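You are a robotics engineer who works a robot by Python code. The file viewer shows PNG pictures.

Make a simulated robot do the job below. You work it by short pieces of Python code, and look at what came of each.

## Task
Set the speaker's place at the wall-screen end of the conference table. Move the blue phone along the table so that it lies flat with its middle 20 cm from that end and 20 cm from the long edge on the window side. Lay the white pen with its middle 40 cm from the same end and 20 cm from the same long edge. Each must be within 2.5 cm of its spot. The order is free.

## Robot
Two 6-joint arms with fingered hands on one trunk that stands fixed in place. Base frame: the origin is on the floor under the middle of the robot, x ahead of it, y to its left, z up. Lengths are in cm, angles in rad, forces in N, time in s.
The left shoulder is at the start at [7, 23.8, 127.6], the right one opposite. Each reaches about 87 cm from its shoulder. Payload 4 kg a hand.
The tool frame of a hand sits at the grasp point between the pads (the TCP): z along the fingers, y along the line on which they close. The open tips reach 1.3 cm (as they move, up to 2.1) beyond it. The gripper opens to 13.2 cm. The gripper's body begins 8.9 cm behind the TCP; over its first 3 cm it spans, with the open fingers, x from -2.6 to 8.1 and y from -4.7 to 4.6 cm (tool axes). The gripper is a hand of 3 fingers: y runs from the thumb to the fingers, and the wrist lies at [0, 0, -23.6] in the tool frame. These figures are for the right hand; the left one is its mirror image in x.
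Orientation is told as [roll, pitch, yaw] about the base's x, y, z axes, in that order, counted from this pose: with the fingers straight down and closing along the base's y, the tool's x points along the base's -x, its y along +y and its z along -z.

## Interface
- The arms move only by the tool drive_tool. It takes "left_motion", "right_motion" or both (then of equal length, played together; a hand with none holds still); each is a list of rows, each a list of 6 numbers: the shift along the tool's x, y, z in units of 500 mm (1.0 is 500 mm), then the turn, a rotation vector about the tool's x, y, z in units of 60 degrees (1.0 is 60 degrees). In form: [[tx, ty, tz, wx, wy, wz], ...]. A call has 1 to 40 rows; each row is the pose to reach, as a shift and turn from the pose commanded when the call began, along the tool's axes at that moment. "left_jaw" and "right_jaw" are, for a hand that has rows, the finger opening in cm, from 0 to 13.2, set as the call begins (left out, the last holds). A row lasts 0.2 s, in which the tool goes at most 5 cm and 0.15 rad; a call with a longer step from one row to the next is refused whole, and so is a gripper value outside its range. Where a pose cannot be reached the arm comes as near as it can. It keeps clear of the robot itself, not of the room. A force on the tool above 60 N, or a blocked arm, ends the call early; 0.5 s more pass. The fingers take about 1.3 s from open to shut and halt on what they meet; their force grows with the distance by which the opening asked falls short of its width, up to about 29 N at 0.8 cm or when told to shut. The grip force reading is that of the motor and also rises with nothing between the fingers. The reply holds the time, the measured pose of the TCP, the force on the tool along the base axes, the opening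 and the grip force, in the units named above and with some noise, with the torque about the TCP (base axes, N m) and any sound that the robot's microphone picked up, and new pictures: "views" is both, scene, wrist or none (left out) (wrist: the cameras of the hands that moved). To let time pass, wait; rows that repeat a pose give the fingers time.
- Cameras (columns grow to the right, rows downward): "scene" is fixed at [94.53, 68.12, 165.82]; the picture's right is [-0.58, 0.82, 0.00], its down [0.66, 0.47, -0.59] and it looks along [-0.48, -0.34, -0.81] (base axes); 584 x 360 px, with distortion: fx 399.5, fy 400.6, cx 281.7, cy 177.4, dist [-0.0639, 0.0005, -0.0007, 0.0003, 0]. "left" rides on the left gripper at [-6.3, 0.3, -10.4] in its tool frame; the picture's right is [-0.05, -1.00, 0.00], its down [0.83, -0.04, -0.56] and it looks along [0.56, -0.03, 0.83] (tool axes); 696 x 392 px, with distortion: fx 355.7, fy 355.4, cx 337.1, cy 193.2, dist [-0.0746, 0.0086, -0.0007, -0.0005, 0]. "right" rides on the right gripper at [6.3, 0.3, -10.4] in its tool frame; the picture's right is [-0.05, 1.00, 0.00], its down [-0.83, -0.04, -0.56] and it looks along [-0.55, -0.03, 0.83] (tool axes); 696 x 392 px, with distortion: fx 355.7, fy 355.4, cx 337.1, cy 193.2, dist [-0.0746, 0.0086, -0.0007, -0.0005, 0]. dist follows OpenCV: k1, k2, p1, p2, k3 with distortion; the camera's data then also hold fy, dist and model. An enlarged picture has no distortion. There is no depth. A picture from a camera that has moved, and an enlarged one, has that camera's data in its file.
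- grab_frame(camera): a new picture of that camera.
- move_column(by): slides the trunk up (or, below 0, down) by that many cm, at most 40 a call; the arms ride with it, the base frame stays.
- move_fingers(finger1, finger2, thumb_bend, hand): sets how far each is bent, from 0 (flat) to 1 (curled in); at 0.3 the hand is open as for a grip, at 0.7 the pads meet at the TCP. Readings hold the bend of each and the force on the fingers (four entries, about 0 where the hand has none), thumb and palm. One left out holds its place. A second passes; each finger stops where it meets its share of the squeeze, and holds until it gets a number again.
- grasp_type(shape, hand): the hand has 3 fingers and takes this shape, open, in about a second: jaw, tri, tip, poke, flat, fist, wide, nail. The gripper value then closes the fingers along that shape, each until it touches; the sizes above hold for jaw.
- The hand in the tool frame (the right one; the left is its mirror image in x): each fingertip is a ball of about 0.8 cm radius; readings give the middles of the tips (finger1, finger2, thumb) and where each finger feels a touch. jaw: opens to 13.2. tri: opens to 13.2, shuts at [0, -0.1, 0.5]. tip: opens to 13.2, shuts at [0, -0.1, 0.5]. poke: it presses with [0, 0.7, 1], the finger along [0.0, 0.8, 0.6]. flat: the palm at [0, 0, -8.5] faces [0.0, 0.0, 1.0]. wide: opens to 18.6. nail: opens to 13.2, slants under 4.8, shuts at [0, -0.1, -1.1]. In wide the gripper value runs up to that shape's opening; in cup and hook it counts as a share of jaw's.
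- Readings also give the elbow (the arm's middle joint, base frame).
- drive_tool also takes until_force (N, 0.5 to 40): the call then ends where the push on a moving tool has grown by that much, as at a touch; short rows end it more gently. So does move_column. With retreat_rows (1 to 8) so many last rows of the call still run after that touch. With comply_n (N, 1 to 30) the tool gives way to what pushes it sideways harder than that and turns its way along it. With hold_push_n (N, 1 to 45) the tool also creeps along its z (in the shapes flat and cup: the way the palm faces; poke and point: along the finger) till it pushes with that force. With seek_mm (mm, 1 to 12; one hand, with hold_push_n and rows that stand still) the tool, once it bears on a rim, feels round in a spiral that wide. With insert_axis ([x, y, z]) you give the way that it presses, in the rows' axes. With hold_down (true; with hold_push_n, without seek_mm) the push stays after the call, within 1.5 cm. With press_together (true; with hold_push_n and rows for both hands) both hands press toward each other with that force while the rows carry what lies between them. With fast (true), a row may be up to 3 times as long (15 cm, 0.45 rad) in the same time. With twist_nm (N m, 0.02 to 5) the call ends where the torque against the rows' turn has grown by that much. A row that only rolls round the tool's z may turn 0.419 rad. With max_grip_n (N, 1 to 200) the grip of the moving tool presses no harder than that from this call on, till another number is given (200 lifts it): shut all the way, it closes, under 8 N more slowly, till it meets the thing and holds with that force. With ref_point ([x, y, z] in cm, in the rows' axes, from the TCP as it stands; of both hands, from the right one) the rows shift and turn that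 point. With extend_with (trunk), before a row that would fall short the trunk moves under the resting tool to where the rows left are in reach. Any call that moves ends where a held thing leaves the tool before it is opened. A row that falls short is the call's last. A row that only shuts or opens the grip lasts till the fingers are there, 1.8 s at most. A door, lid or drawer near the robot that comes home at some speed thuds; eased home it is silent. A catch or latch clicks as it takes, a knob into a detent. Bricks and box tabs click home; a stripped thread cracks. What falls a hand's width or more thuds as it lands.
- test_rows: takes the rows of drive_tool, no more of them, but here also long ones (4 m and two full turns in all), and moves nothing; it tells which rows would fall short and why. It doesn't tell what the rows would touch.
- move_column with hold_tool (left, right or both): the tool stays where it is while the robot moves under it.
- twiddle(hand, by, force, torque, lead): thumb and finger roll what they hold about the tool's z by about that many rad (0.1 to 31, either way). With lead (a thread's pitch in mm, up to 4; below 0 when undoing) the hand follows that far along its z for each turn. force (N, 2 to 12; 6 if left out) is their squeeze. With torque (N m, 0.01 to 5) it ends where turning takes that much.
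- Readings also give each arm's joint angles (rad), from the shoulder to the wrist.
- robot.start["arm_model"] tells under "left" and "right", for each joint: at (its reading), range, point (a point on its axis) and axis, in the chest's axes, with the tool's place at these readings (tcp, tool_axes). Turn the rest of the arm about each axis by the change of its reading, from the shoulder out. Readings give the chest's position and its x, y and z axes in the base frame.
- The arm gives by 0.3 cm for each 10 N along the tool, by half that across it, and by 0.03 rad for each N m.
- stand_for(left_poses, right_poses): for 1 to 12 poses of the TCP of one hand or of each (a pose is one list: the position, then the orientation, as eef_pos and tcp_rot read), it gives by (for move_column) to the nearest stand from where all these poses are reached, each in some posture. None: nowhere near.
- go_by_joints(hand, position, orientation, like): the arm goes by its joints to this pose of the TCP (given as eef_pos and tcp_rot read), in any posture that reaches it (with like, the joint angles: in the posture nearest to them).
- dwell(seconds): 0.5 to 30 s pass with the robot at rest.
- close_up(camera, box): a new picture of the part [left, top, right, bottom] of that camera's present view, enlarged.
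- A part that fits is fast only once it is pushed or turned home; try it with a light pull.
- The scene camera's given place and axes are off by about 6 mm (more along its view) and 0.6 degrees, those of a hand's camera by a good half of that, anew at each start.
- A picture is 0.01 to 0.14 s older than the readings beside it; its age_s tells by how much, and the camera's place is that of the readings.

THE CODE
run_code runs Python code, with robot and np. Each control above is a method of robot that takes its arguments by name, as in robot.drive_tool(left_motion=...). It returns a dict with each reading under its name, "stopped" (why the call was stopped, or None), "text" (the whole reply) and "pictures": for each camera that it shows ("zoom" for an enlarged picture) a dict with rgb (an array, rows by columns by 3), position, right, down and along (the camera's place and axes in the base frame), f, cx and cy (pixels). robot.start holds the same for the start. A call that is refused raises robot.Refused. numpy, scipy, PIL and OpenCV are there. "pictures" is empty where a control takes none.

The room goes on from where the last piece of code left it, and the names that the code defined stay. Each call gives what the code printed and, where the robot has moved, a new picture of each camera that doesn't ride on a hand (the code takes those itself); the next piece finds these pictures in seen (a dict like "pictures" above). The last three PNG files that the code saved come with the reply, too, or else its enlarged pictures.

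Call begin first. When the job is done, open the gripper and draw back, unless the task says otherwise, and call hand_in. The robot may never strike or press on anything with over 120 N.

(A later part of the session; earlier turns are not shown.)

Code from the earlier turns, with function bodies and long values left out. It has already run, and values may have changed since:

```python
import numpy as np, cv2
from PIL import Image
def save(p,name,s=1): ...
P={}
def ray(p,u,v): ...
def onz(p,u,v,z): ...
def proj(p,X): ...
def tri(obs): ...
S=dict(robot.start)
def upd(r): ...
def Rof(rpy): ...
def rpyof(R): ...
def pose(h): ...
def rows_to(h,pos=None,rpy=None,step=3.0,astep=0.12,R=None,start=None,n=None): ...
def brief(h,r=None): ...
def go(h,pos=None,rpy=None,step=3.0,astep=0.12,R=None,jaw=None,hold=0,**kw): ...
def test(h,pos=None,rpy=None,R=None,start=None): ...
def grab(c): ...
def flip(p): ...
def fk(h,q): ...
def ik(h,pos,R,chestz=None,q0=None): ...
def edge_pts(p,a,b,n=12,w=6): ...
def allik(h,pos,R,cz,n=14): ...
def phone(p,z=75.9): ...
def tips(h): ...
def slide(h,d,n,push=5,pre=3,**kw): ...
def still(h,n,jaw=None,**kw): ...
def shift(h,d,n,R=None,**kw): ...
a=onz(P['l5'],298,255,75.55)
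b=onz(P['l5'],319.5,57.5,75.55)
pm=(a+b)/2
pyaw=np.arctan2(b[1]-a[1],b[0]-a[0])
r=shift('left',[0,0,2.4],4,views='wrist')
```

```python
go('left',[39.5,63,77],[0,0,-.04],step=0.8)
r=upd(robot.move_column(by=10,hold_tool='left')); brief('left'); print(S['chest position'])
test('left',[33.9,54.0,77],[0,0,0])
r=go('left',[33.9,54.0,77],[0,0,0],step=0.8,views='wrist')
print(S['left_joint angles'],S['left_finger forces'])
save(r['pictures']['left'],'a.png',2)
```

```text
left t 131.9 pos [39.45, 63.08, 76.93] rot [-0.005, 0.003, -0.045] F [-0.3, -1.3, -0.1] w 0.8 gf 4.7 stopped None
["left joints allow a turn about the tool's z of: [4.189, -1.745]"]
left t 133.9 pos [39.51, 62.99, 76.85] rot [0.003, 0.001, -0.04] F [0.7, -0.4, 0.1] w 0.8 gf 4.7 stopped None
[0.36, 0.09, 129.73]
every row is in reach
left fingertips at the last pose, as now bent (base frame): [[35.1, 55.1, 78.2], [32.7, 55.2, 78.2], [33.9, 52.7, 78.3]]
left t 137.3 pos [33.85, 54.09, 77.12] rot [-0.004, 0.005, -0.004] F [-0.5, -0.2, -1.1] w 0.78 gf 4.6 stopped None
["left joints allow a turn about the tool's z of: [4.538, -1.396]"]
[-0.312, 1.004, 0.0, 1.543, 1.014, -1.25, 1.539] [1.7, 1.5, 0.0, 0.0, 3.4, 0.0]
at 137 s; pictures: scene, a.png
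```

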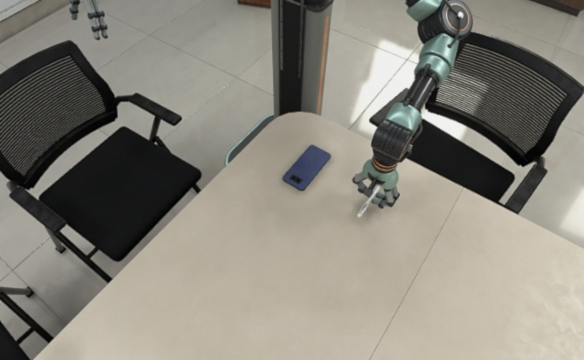

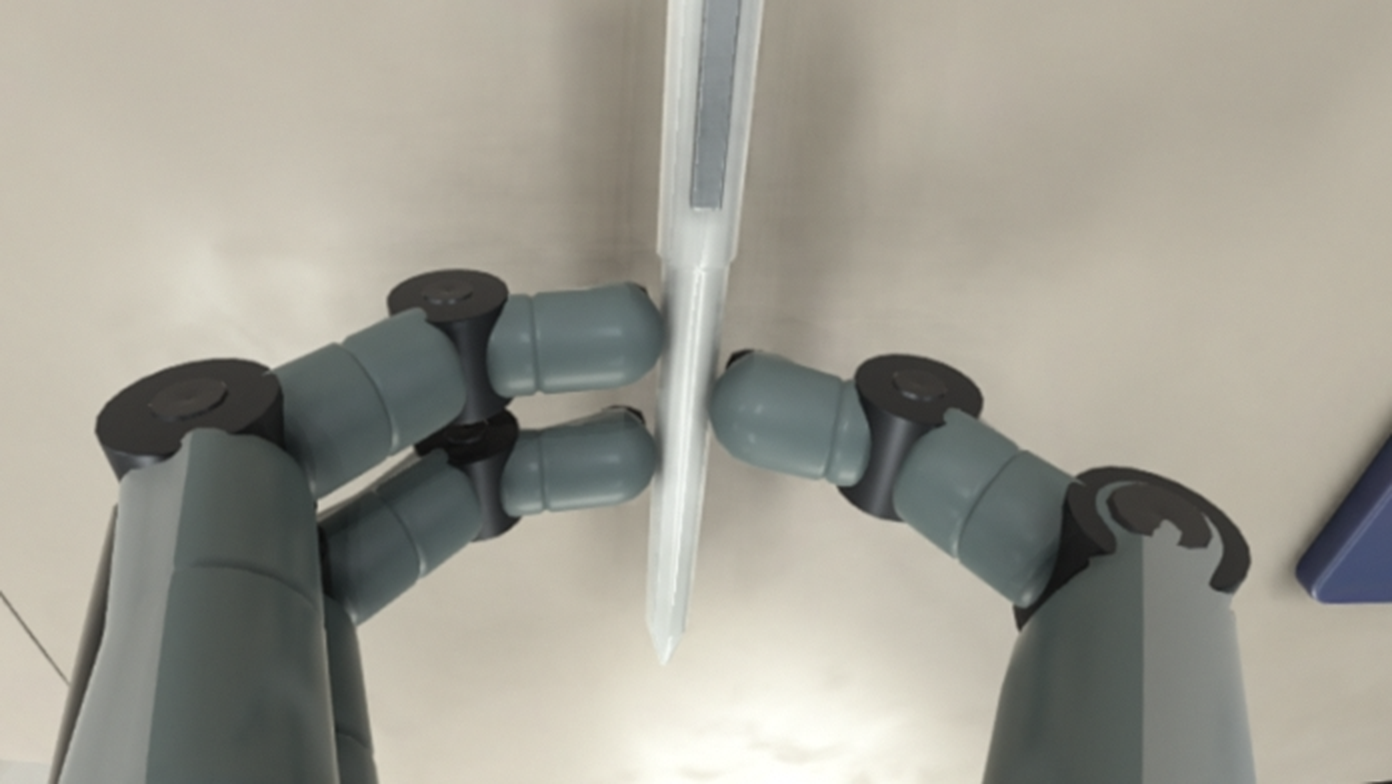

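```python
r=go('left',[33.9,54.0,74.4],[0,0,0],step=0.2,until_force=2)
print(S['left_eef_pos'])
if S['left_eef_pos'][2]<75.05:
    r=still('left',6,jaw=2.4,views='wrist')
    save(r['pictures']['left'],'a.png',2)
    r=shift('left',[0,0,4],6,views='wrist')
    save(r['pictures']['left'],'b.png',2)
```

```text
left t 140.3 pos [34.07, 54.03, 75.1] rot [0.001, 0.0, -0.006] F [0.5, 1.0, 2.5] w 0.62 gf 5.5 stopped stopped in row 13 (left hand): the force on the tool changed by as much as was asked; the commanded pose now lies on the row's line, as far along as the tool got
["left joints allow a turn about the tool's z of: [4.363, -1.396]", "stopped in row 13 (left hand): the force on the tool changed by as much as was asked; the commanded pose now lies on the row's line, as far along as the tool got"]
[34.07, 54.03, 75.1]
at 140 s; pictures: scene
```

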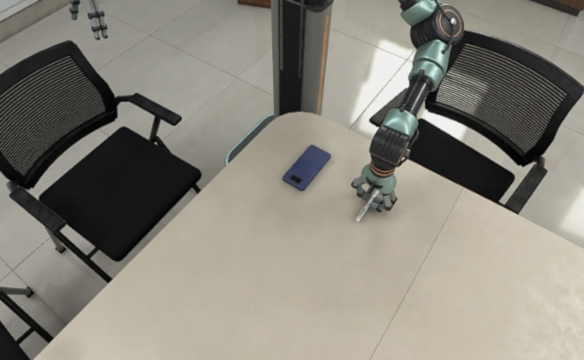

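```python
r=upd(robot.dwell(seconds=0.6)); brief('left'); print(S['left_finger forces'],S['left_touch'],tips('left').round(2))
save(grab('left'),'a.png',2)
z=robot.close_up(camera='scene',box=[330,165,420,230])['pictures']['zoom']; save(z,'b.png',2)
```

```text
left t 140.9 pos [34.06, 54.02, 75.1] rot [0.001, 0.0, -0.006] F [0.2, 0.6, 1.9] w 0.62 gf 5.4 stopped None
[2.3, 1.8, 0.0, 0.1, 3.1, 0.1] [[-1.05, 0.37, -0.49], [1.14, 0.43, -0.56], [-0.09, -0.69, -0.46]] [[35.35 54.94 76.23]
 [32.82 55.03 76.28]
 [33.99 52.72 76.37]]
at 141 s; pictures: scene, a.png, b.png
```

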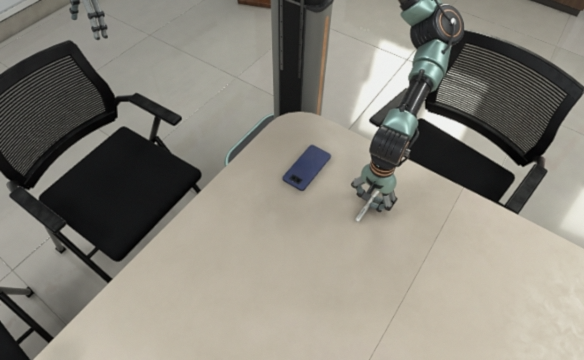

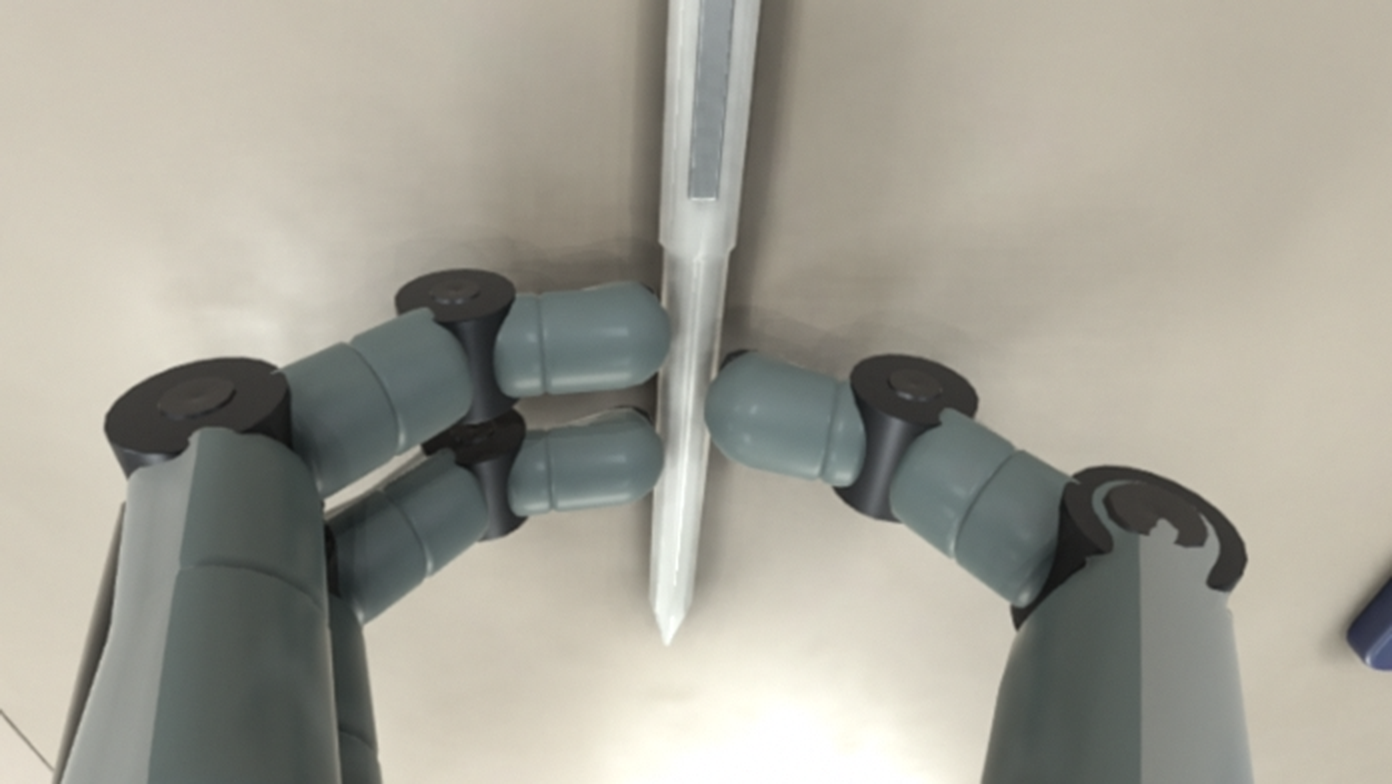

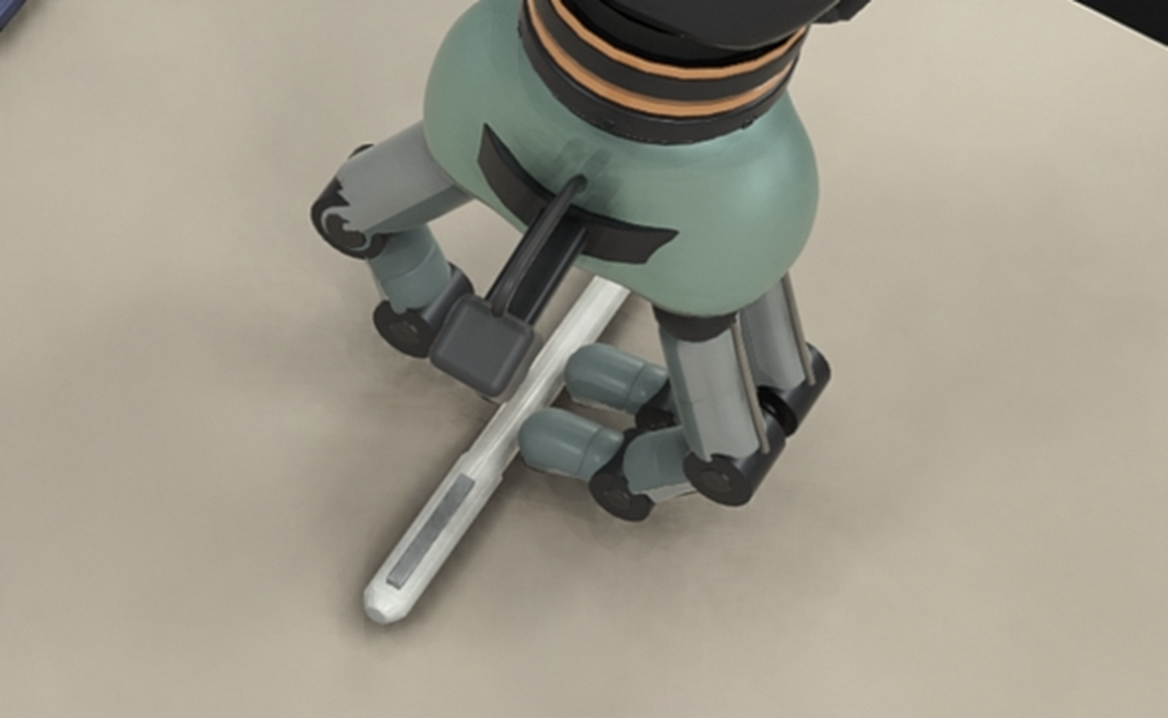

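```python
r=still('left',6,jaw=2.6,views='wrist')
save(r['pictures']['left'],'a.png',1)
r=shift('left',[0,0,4],6)
go('left',[46,47,93],[0,-.2,0],step=2,jaw=13.2,max_grip_n=200,hold=4)
P['l6']=p=grab('left'); save(p,'b.png',2); print(phone(p))
```

```text
left t 143.3 pos [34.04, 54.0, 75.05] rot [0.001, 0.0, -0.006] F [0.0, 1.3, 0.4] w 2.52 gf 0.0 stopped None
[[-1.05, 0.37, -0.49], [1.14, 0.43, -0.56], [-0.09, -0.69, -0.46]] [0.0, 0.1, 0.0, 0.0, 0.1, 0.1]
left t 145.4 pos [33.9, 54.11, 79.17] rot [0.002, 0.003, 0.003] F [-0.6, 1.7, -0.5] w 2.52 gf 0.1 stopped None
[] [[-1.05, 0.37, -0.49], [1.14, 0.43, -0.56], [-0.09, -0.69, -0.46]] [0.0, 0.0, 0.0, 0.0, 0.0, 0.1] elbow [4.57, 52.09, 115.3]
left t 148.3 pos [46.01, 46.94, 93.17] rot [-0.005, -0.202, 0.001] F [-0.5, 0.2, 0.5] w 13.09 gf 0.2 stopped None
["left joints allow a turn about the tool's z of: [4.712, -1.047]"]
[33.811 33.504 15.646  7.453  0.013]
at 148 s; pictures: scene, a.png, b.png
```

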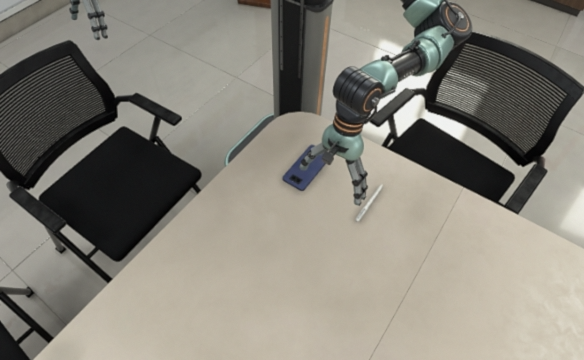

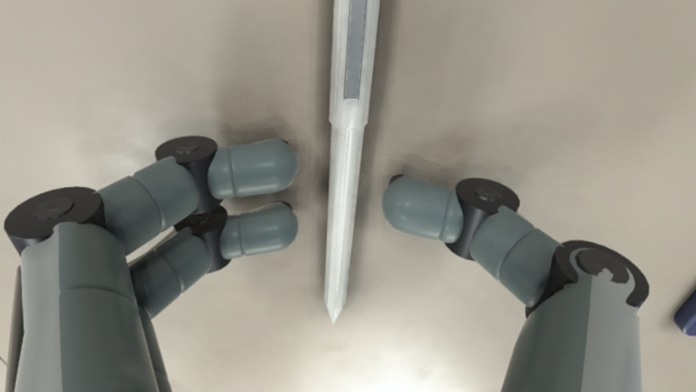

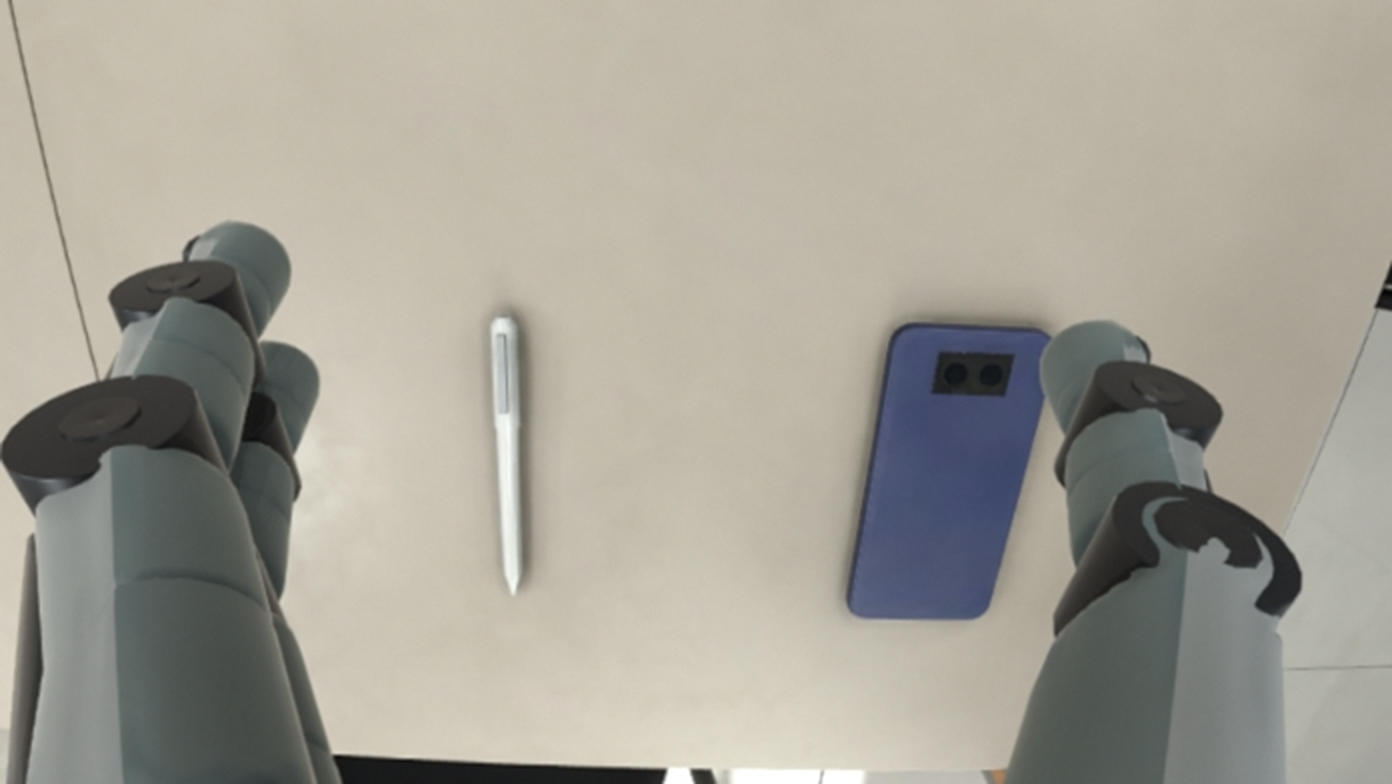

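```python
p=P['l6']
a=onz(p,256.5,297.5,75.55);b=onz(p,252,158,75.55); m=(a+b)/2
ex=np.median([onz(p,*uv,75)[0] for uv in edge_pts(p,(175,378),(320,383),6,w=4)])
ey=np.median([onz(p,*uv,75)[1] for uv in edge_pts(p,(688,155),(645,260),6,w=5)])
ph=phone(p)
print('edges',ex,ey,'pen from end/long',m[1]-ey,m[0]-ex,'len',np.linalg.norm(a-b),'phone',ph[1]-ey,ph[0]-ex)
r=upd(robot.move_column(by=14)); brief('left')
r=upd(robot.dwell(seconds=4))
P['l7']=p=grab('left'); save(p,'a.png',2); print(phone(p))
print(proj(p,np.array([a,b]))*2)
s=grab('scene'); print(phone(s))
d=np.abs(s['rgb'].astype(int)-P['scene0']['rgb'].astype(int)).max(2)
Image.fromarray(np.clip(d*3,0,255).astype(np.uint8)).resize((1168,720)).save('b.png')
```

```text
edges 13.633246244518574 13.486290078475296 pen from end/long 40.353737474648554 20.071227017282283 len 14.557962488347924 phone 20.017709921524702 20.177753755481426
left t 150.6 pos [45.97, 47.01, 107.07] rot [-0.005, -0.202, 0.001] F [0.8, 0.7, -0.5] w 13.09 gf 0.0 stopped None
[33.98  33.46  15.5    7.344  0.012]
[[551.78786487 465.59969084]
 [551.18009826 253.1074097 ]]
[33.262 33.376 15.414  7.112  0.006]
at 155 s; pictures: scene, a.png, b.png
```

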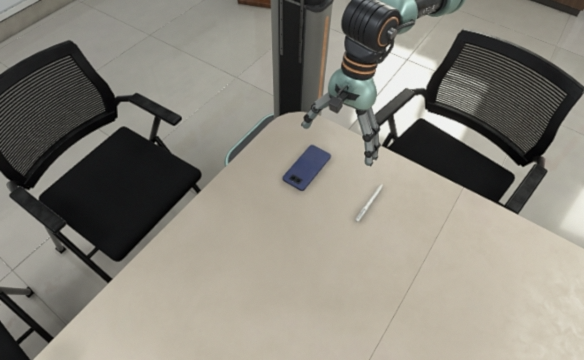

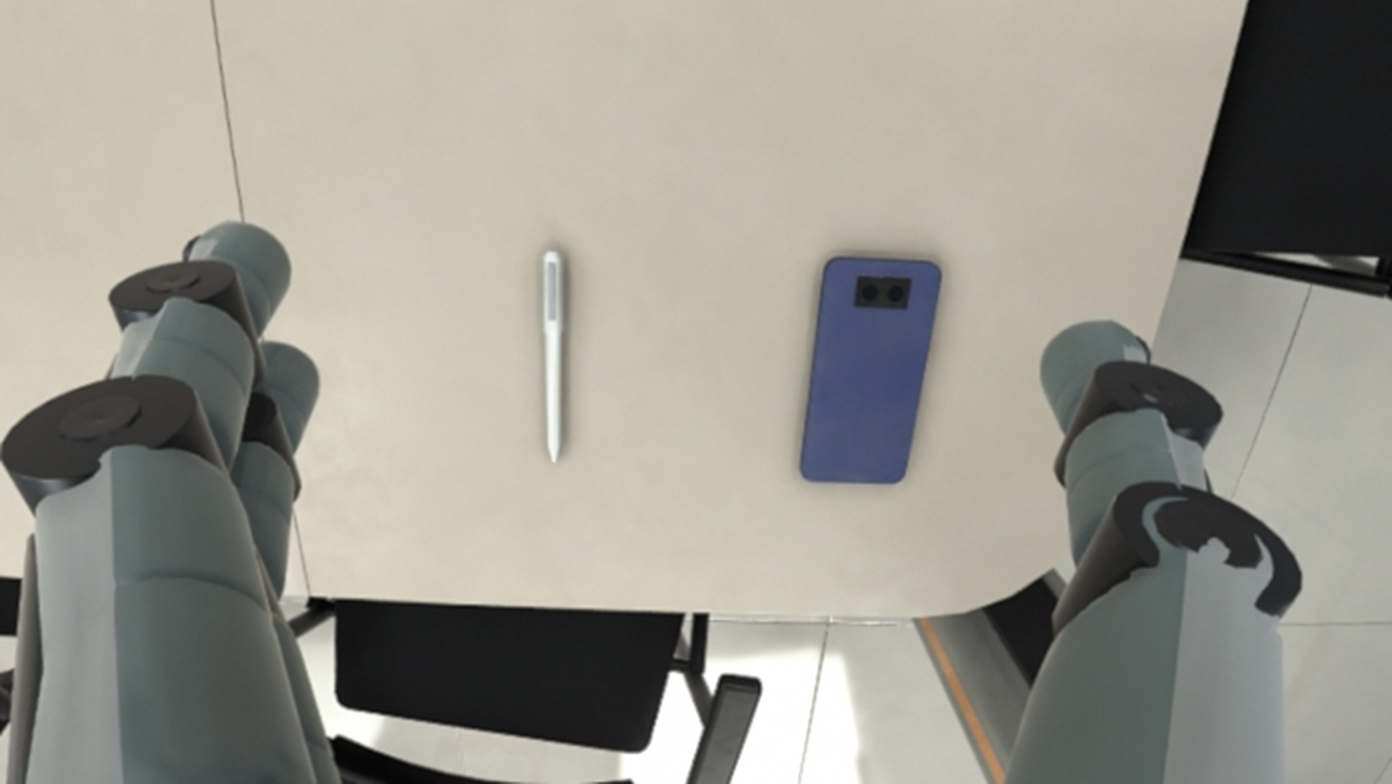

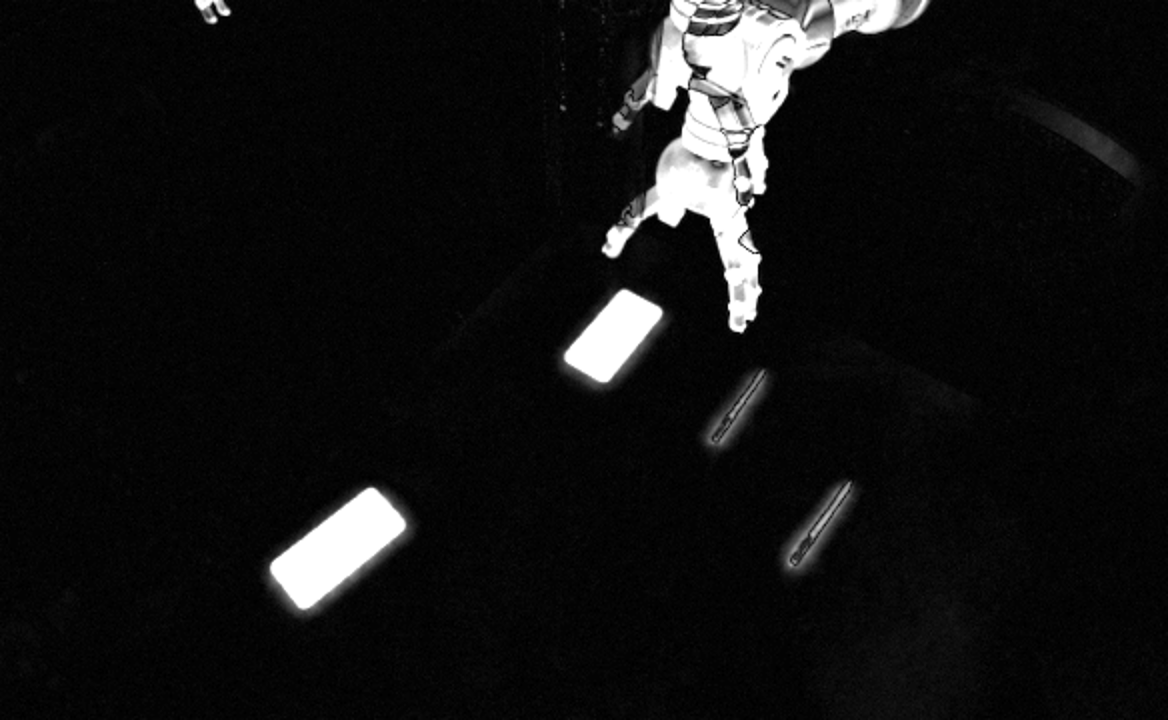

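Request:
hand_in()

```text
Handed in.
```

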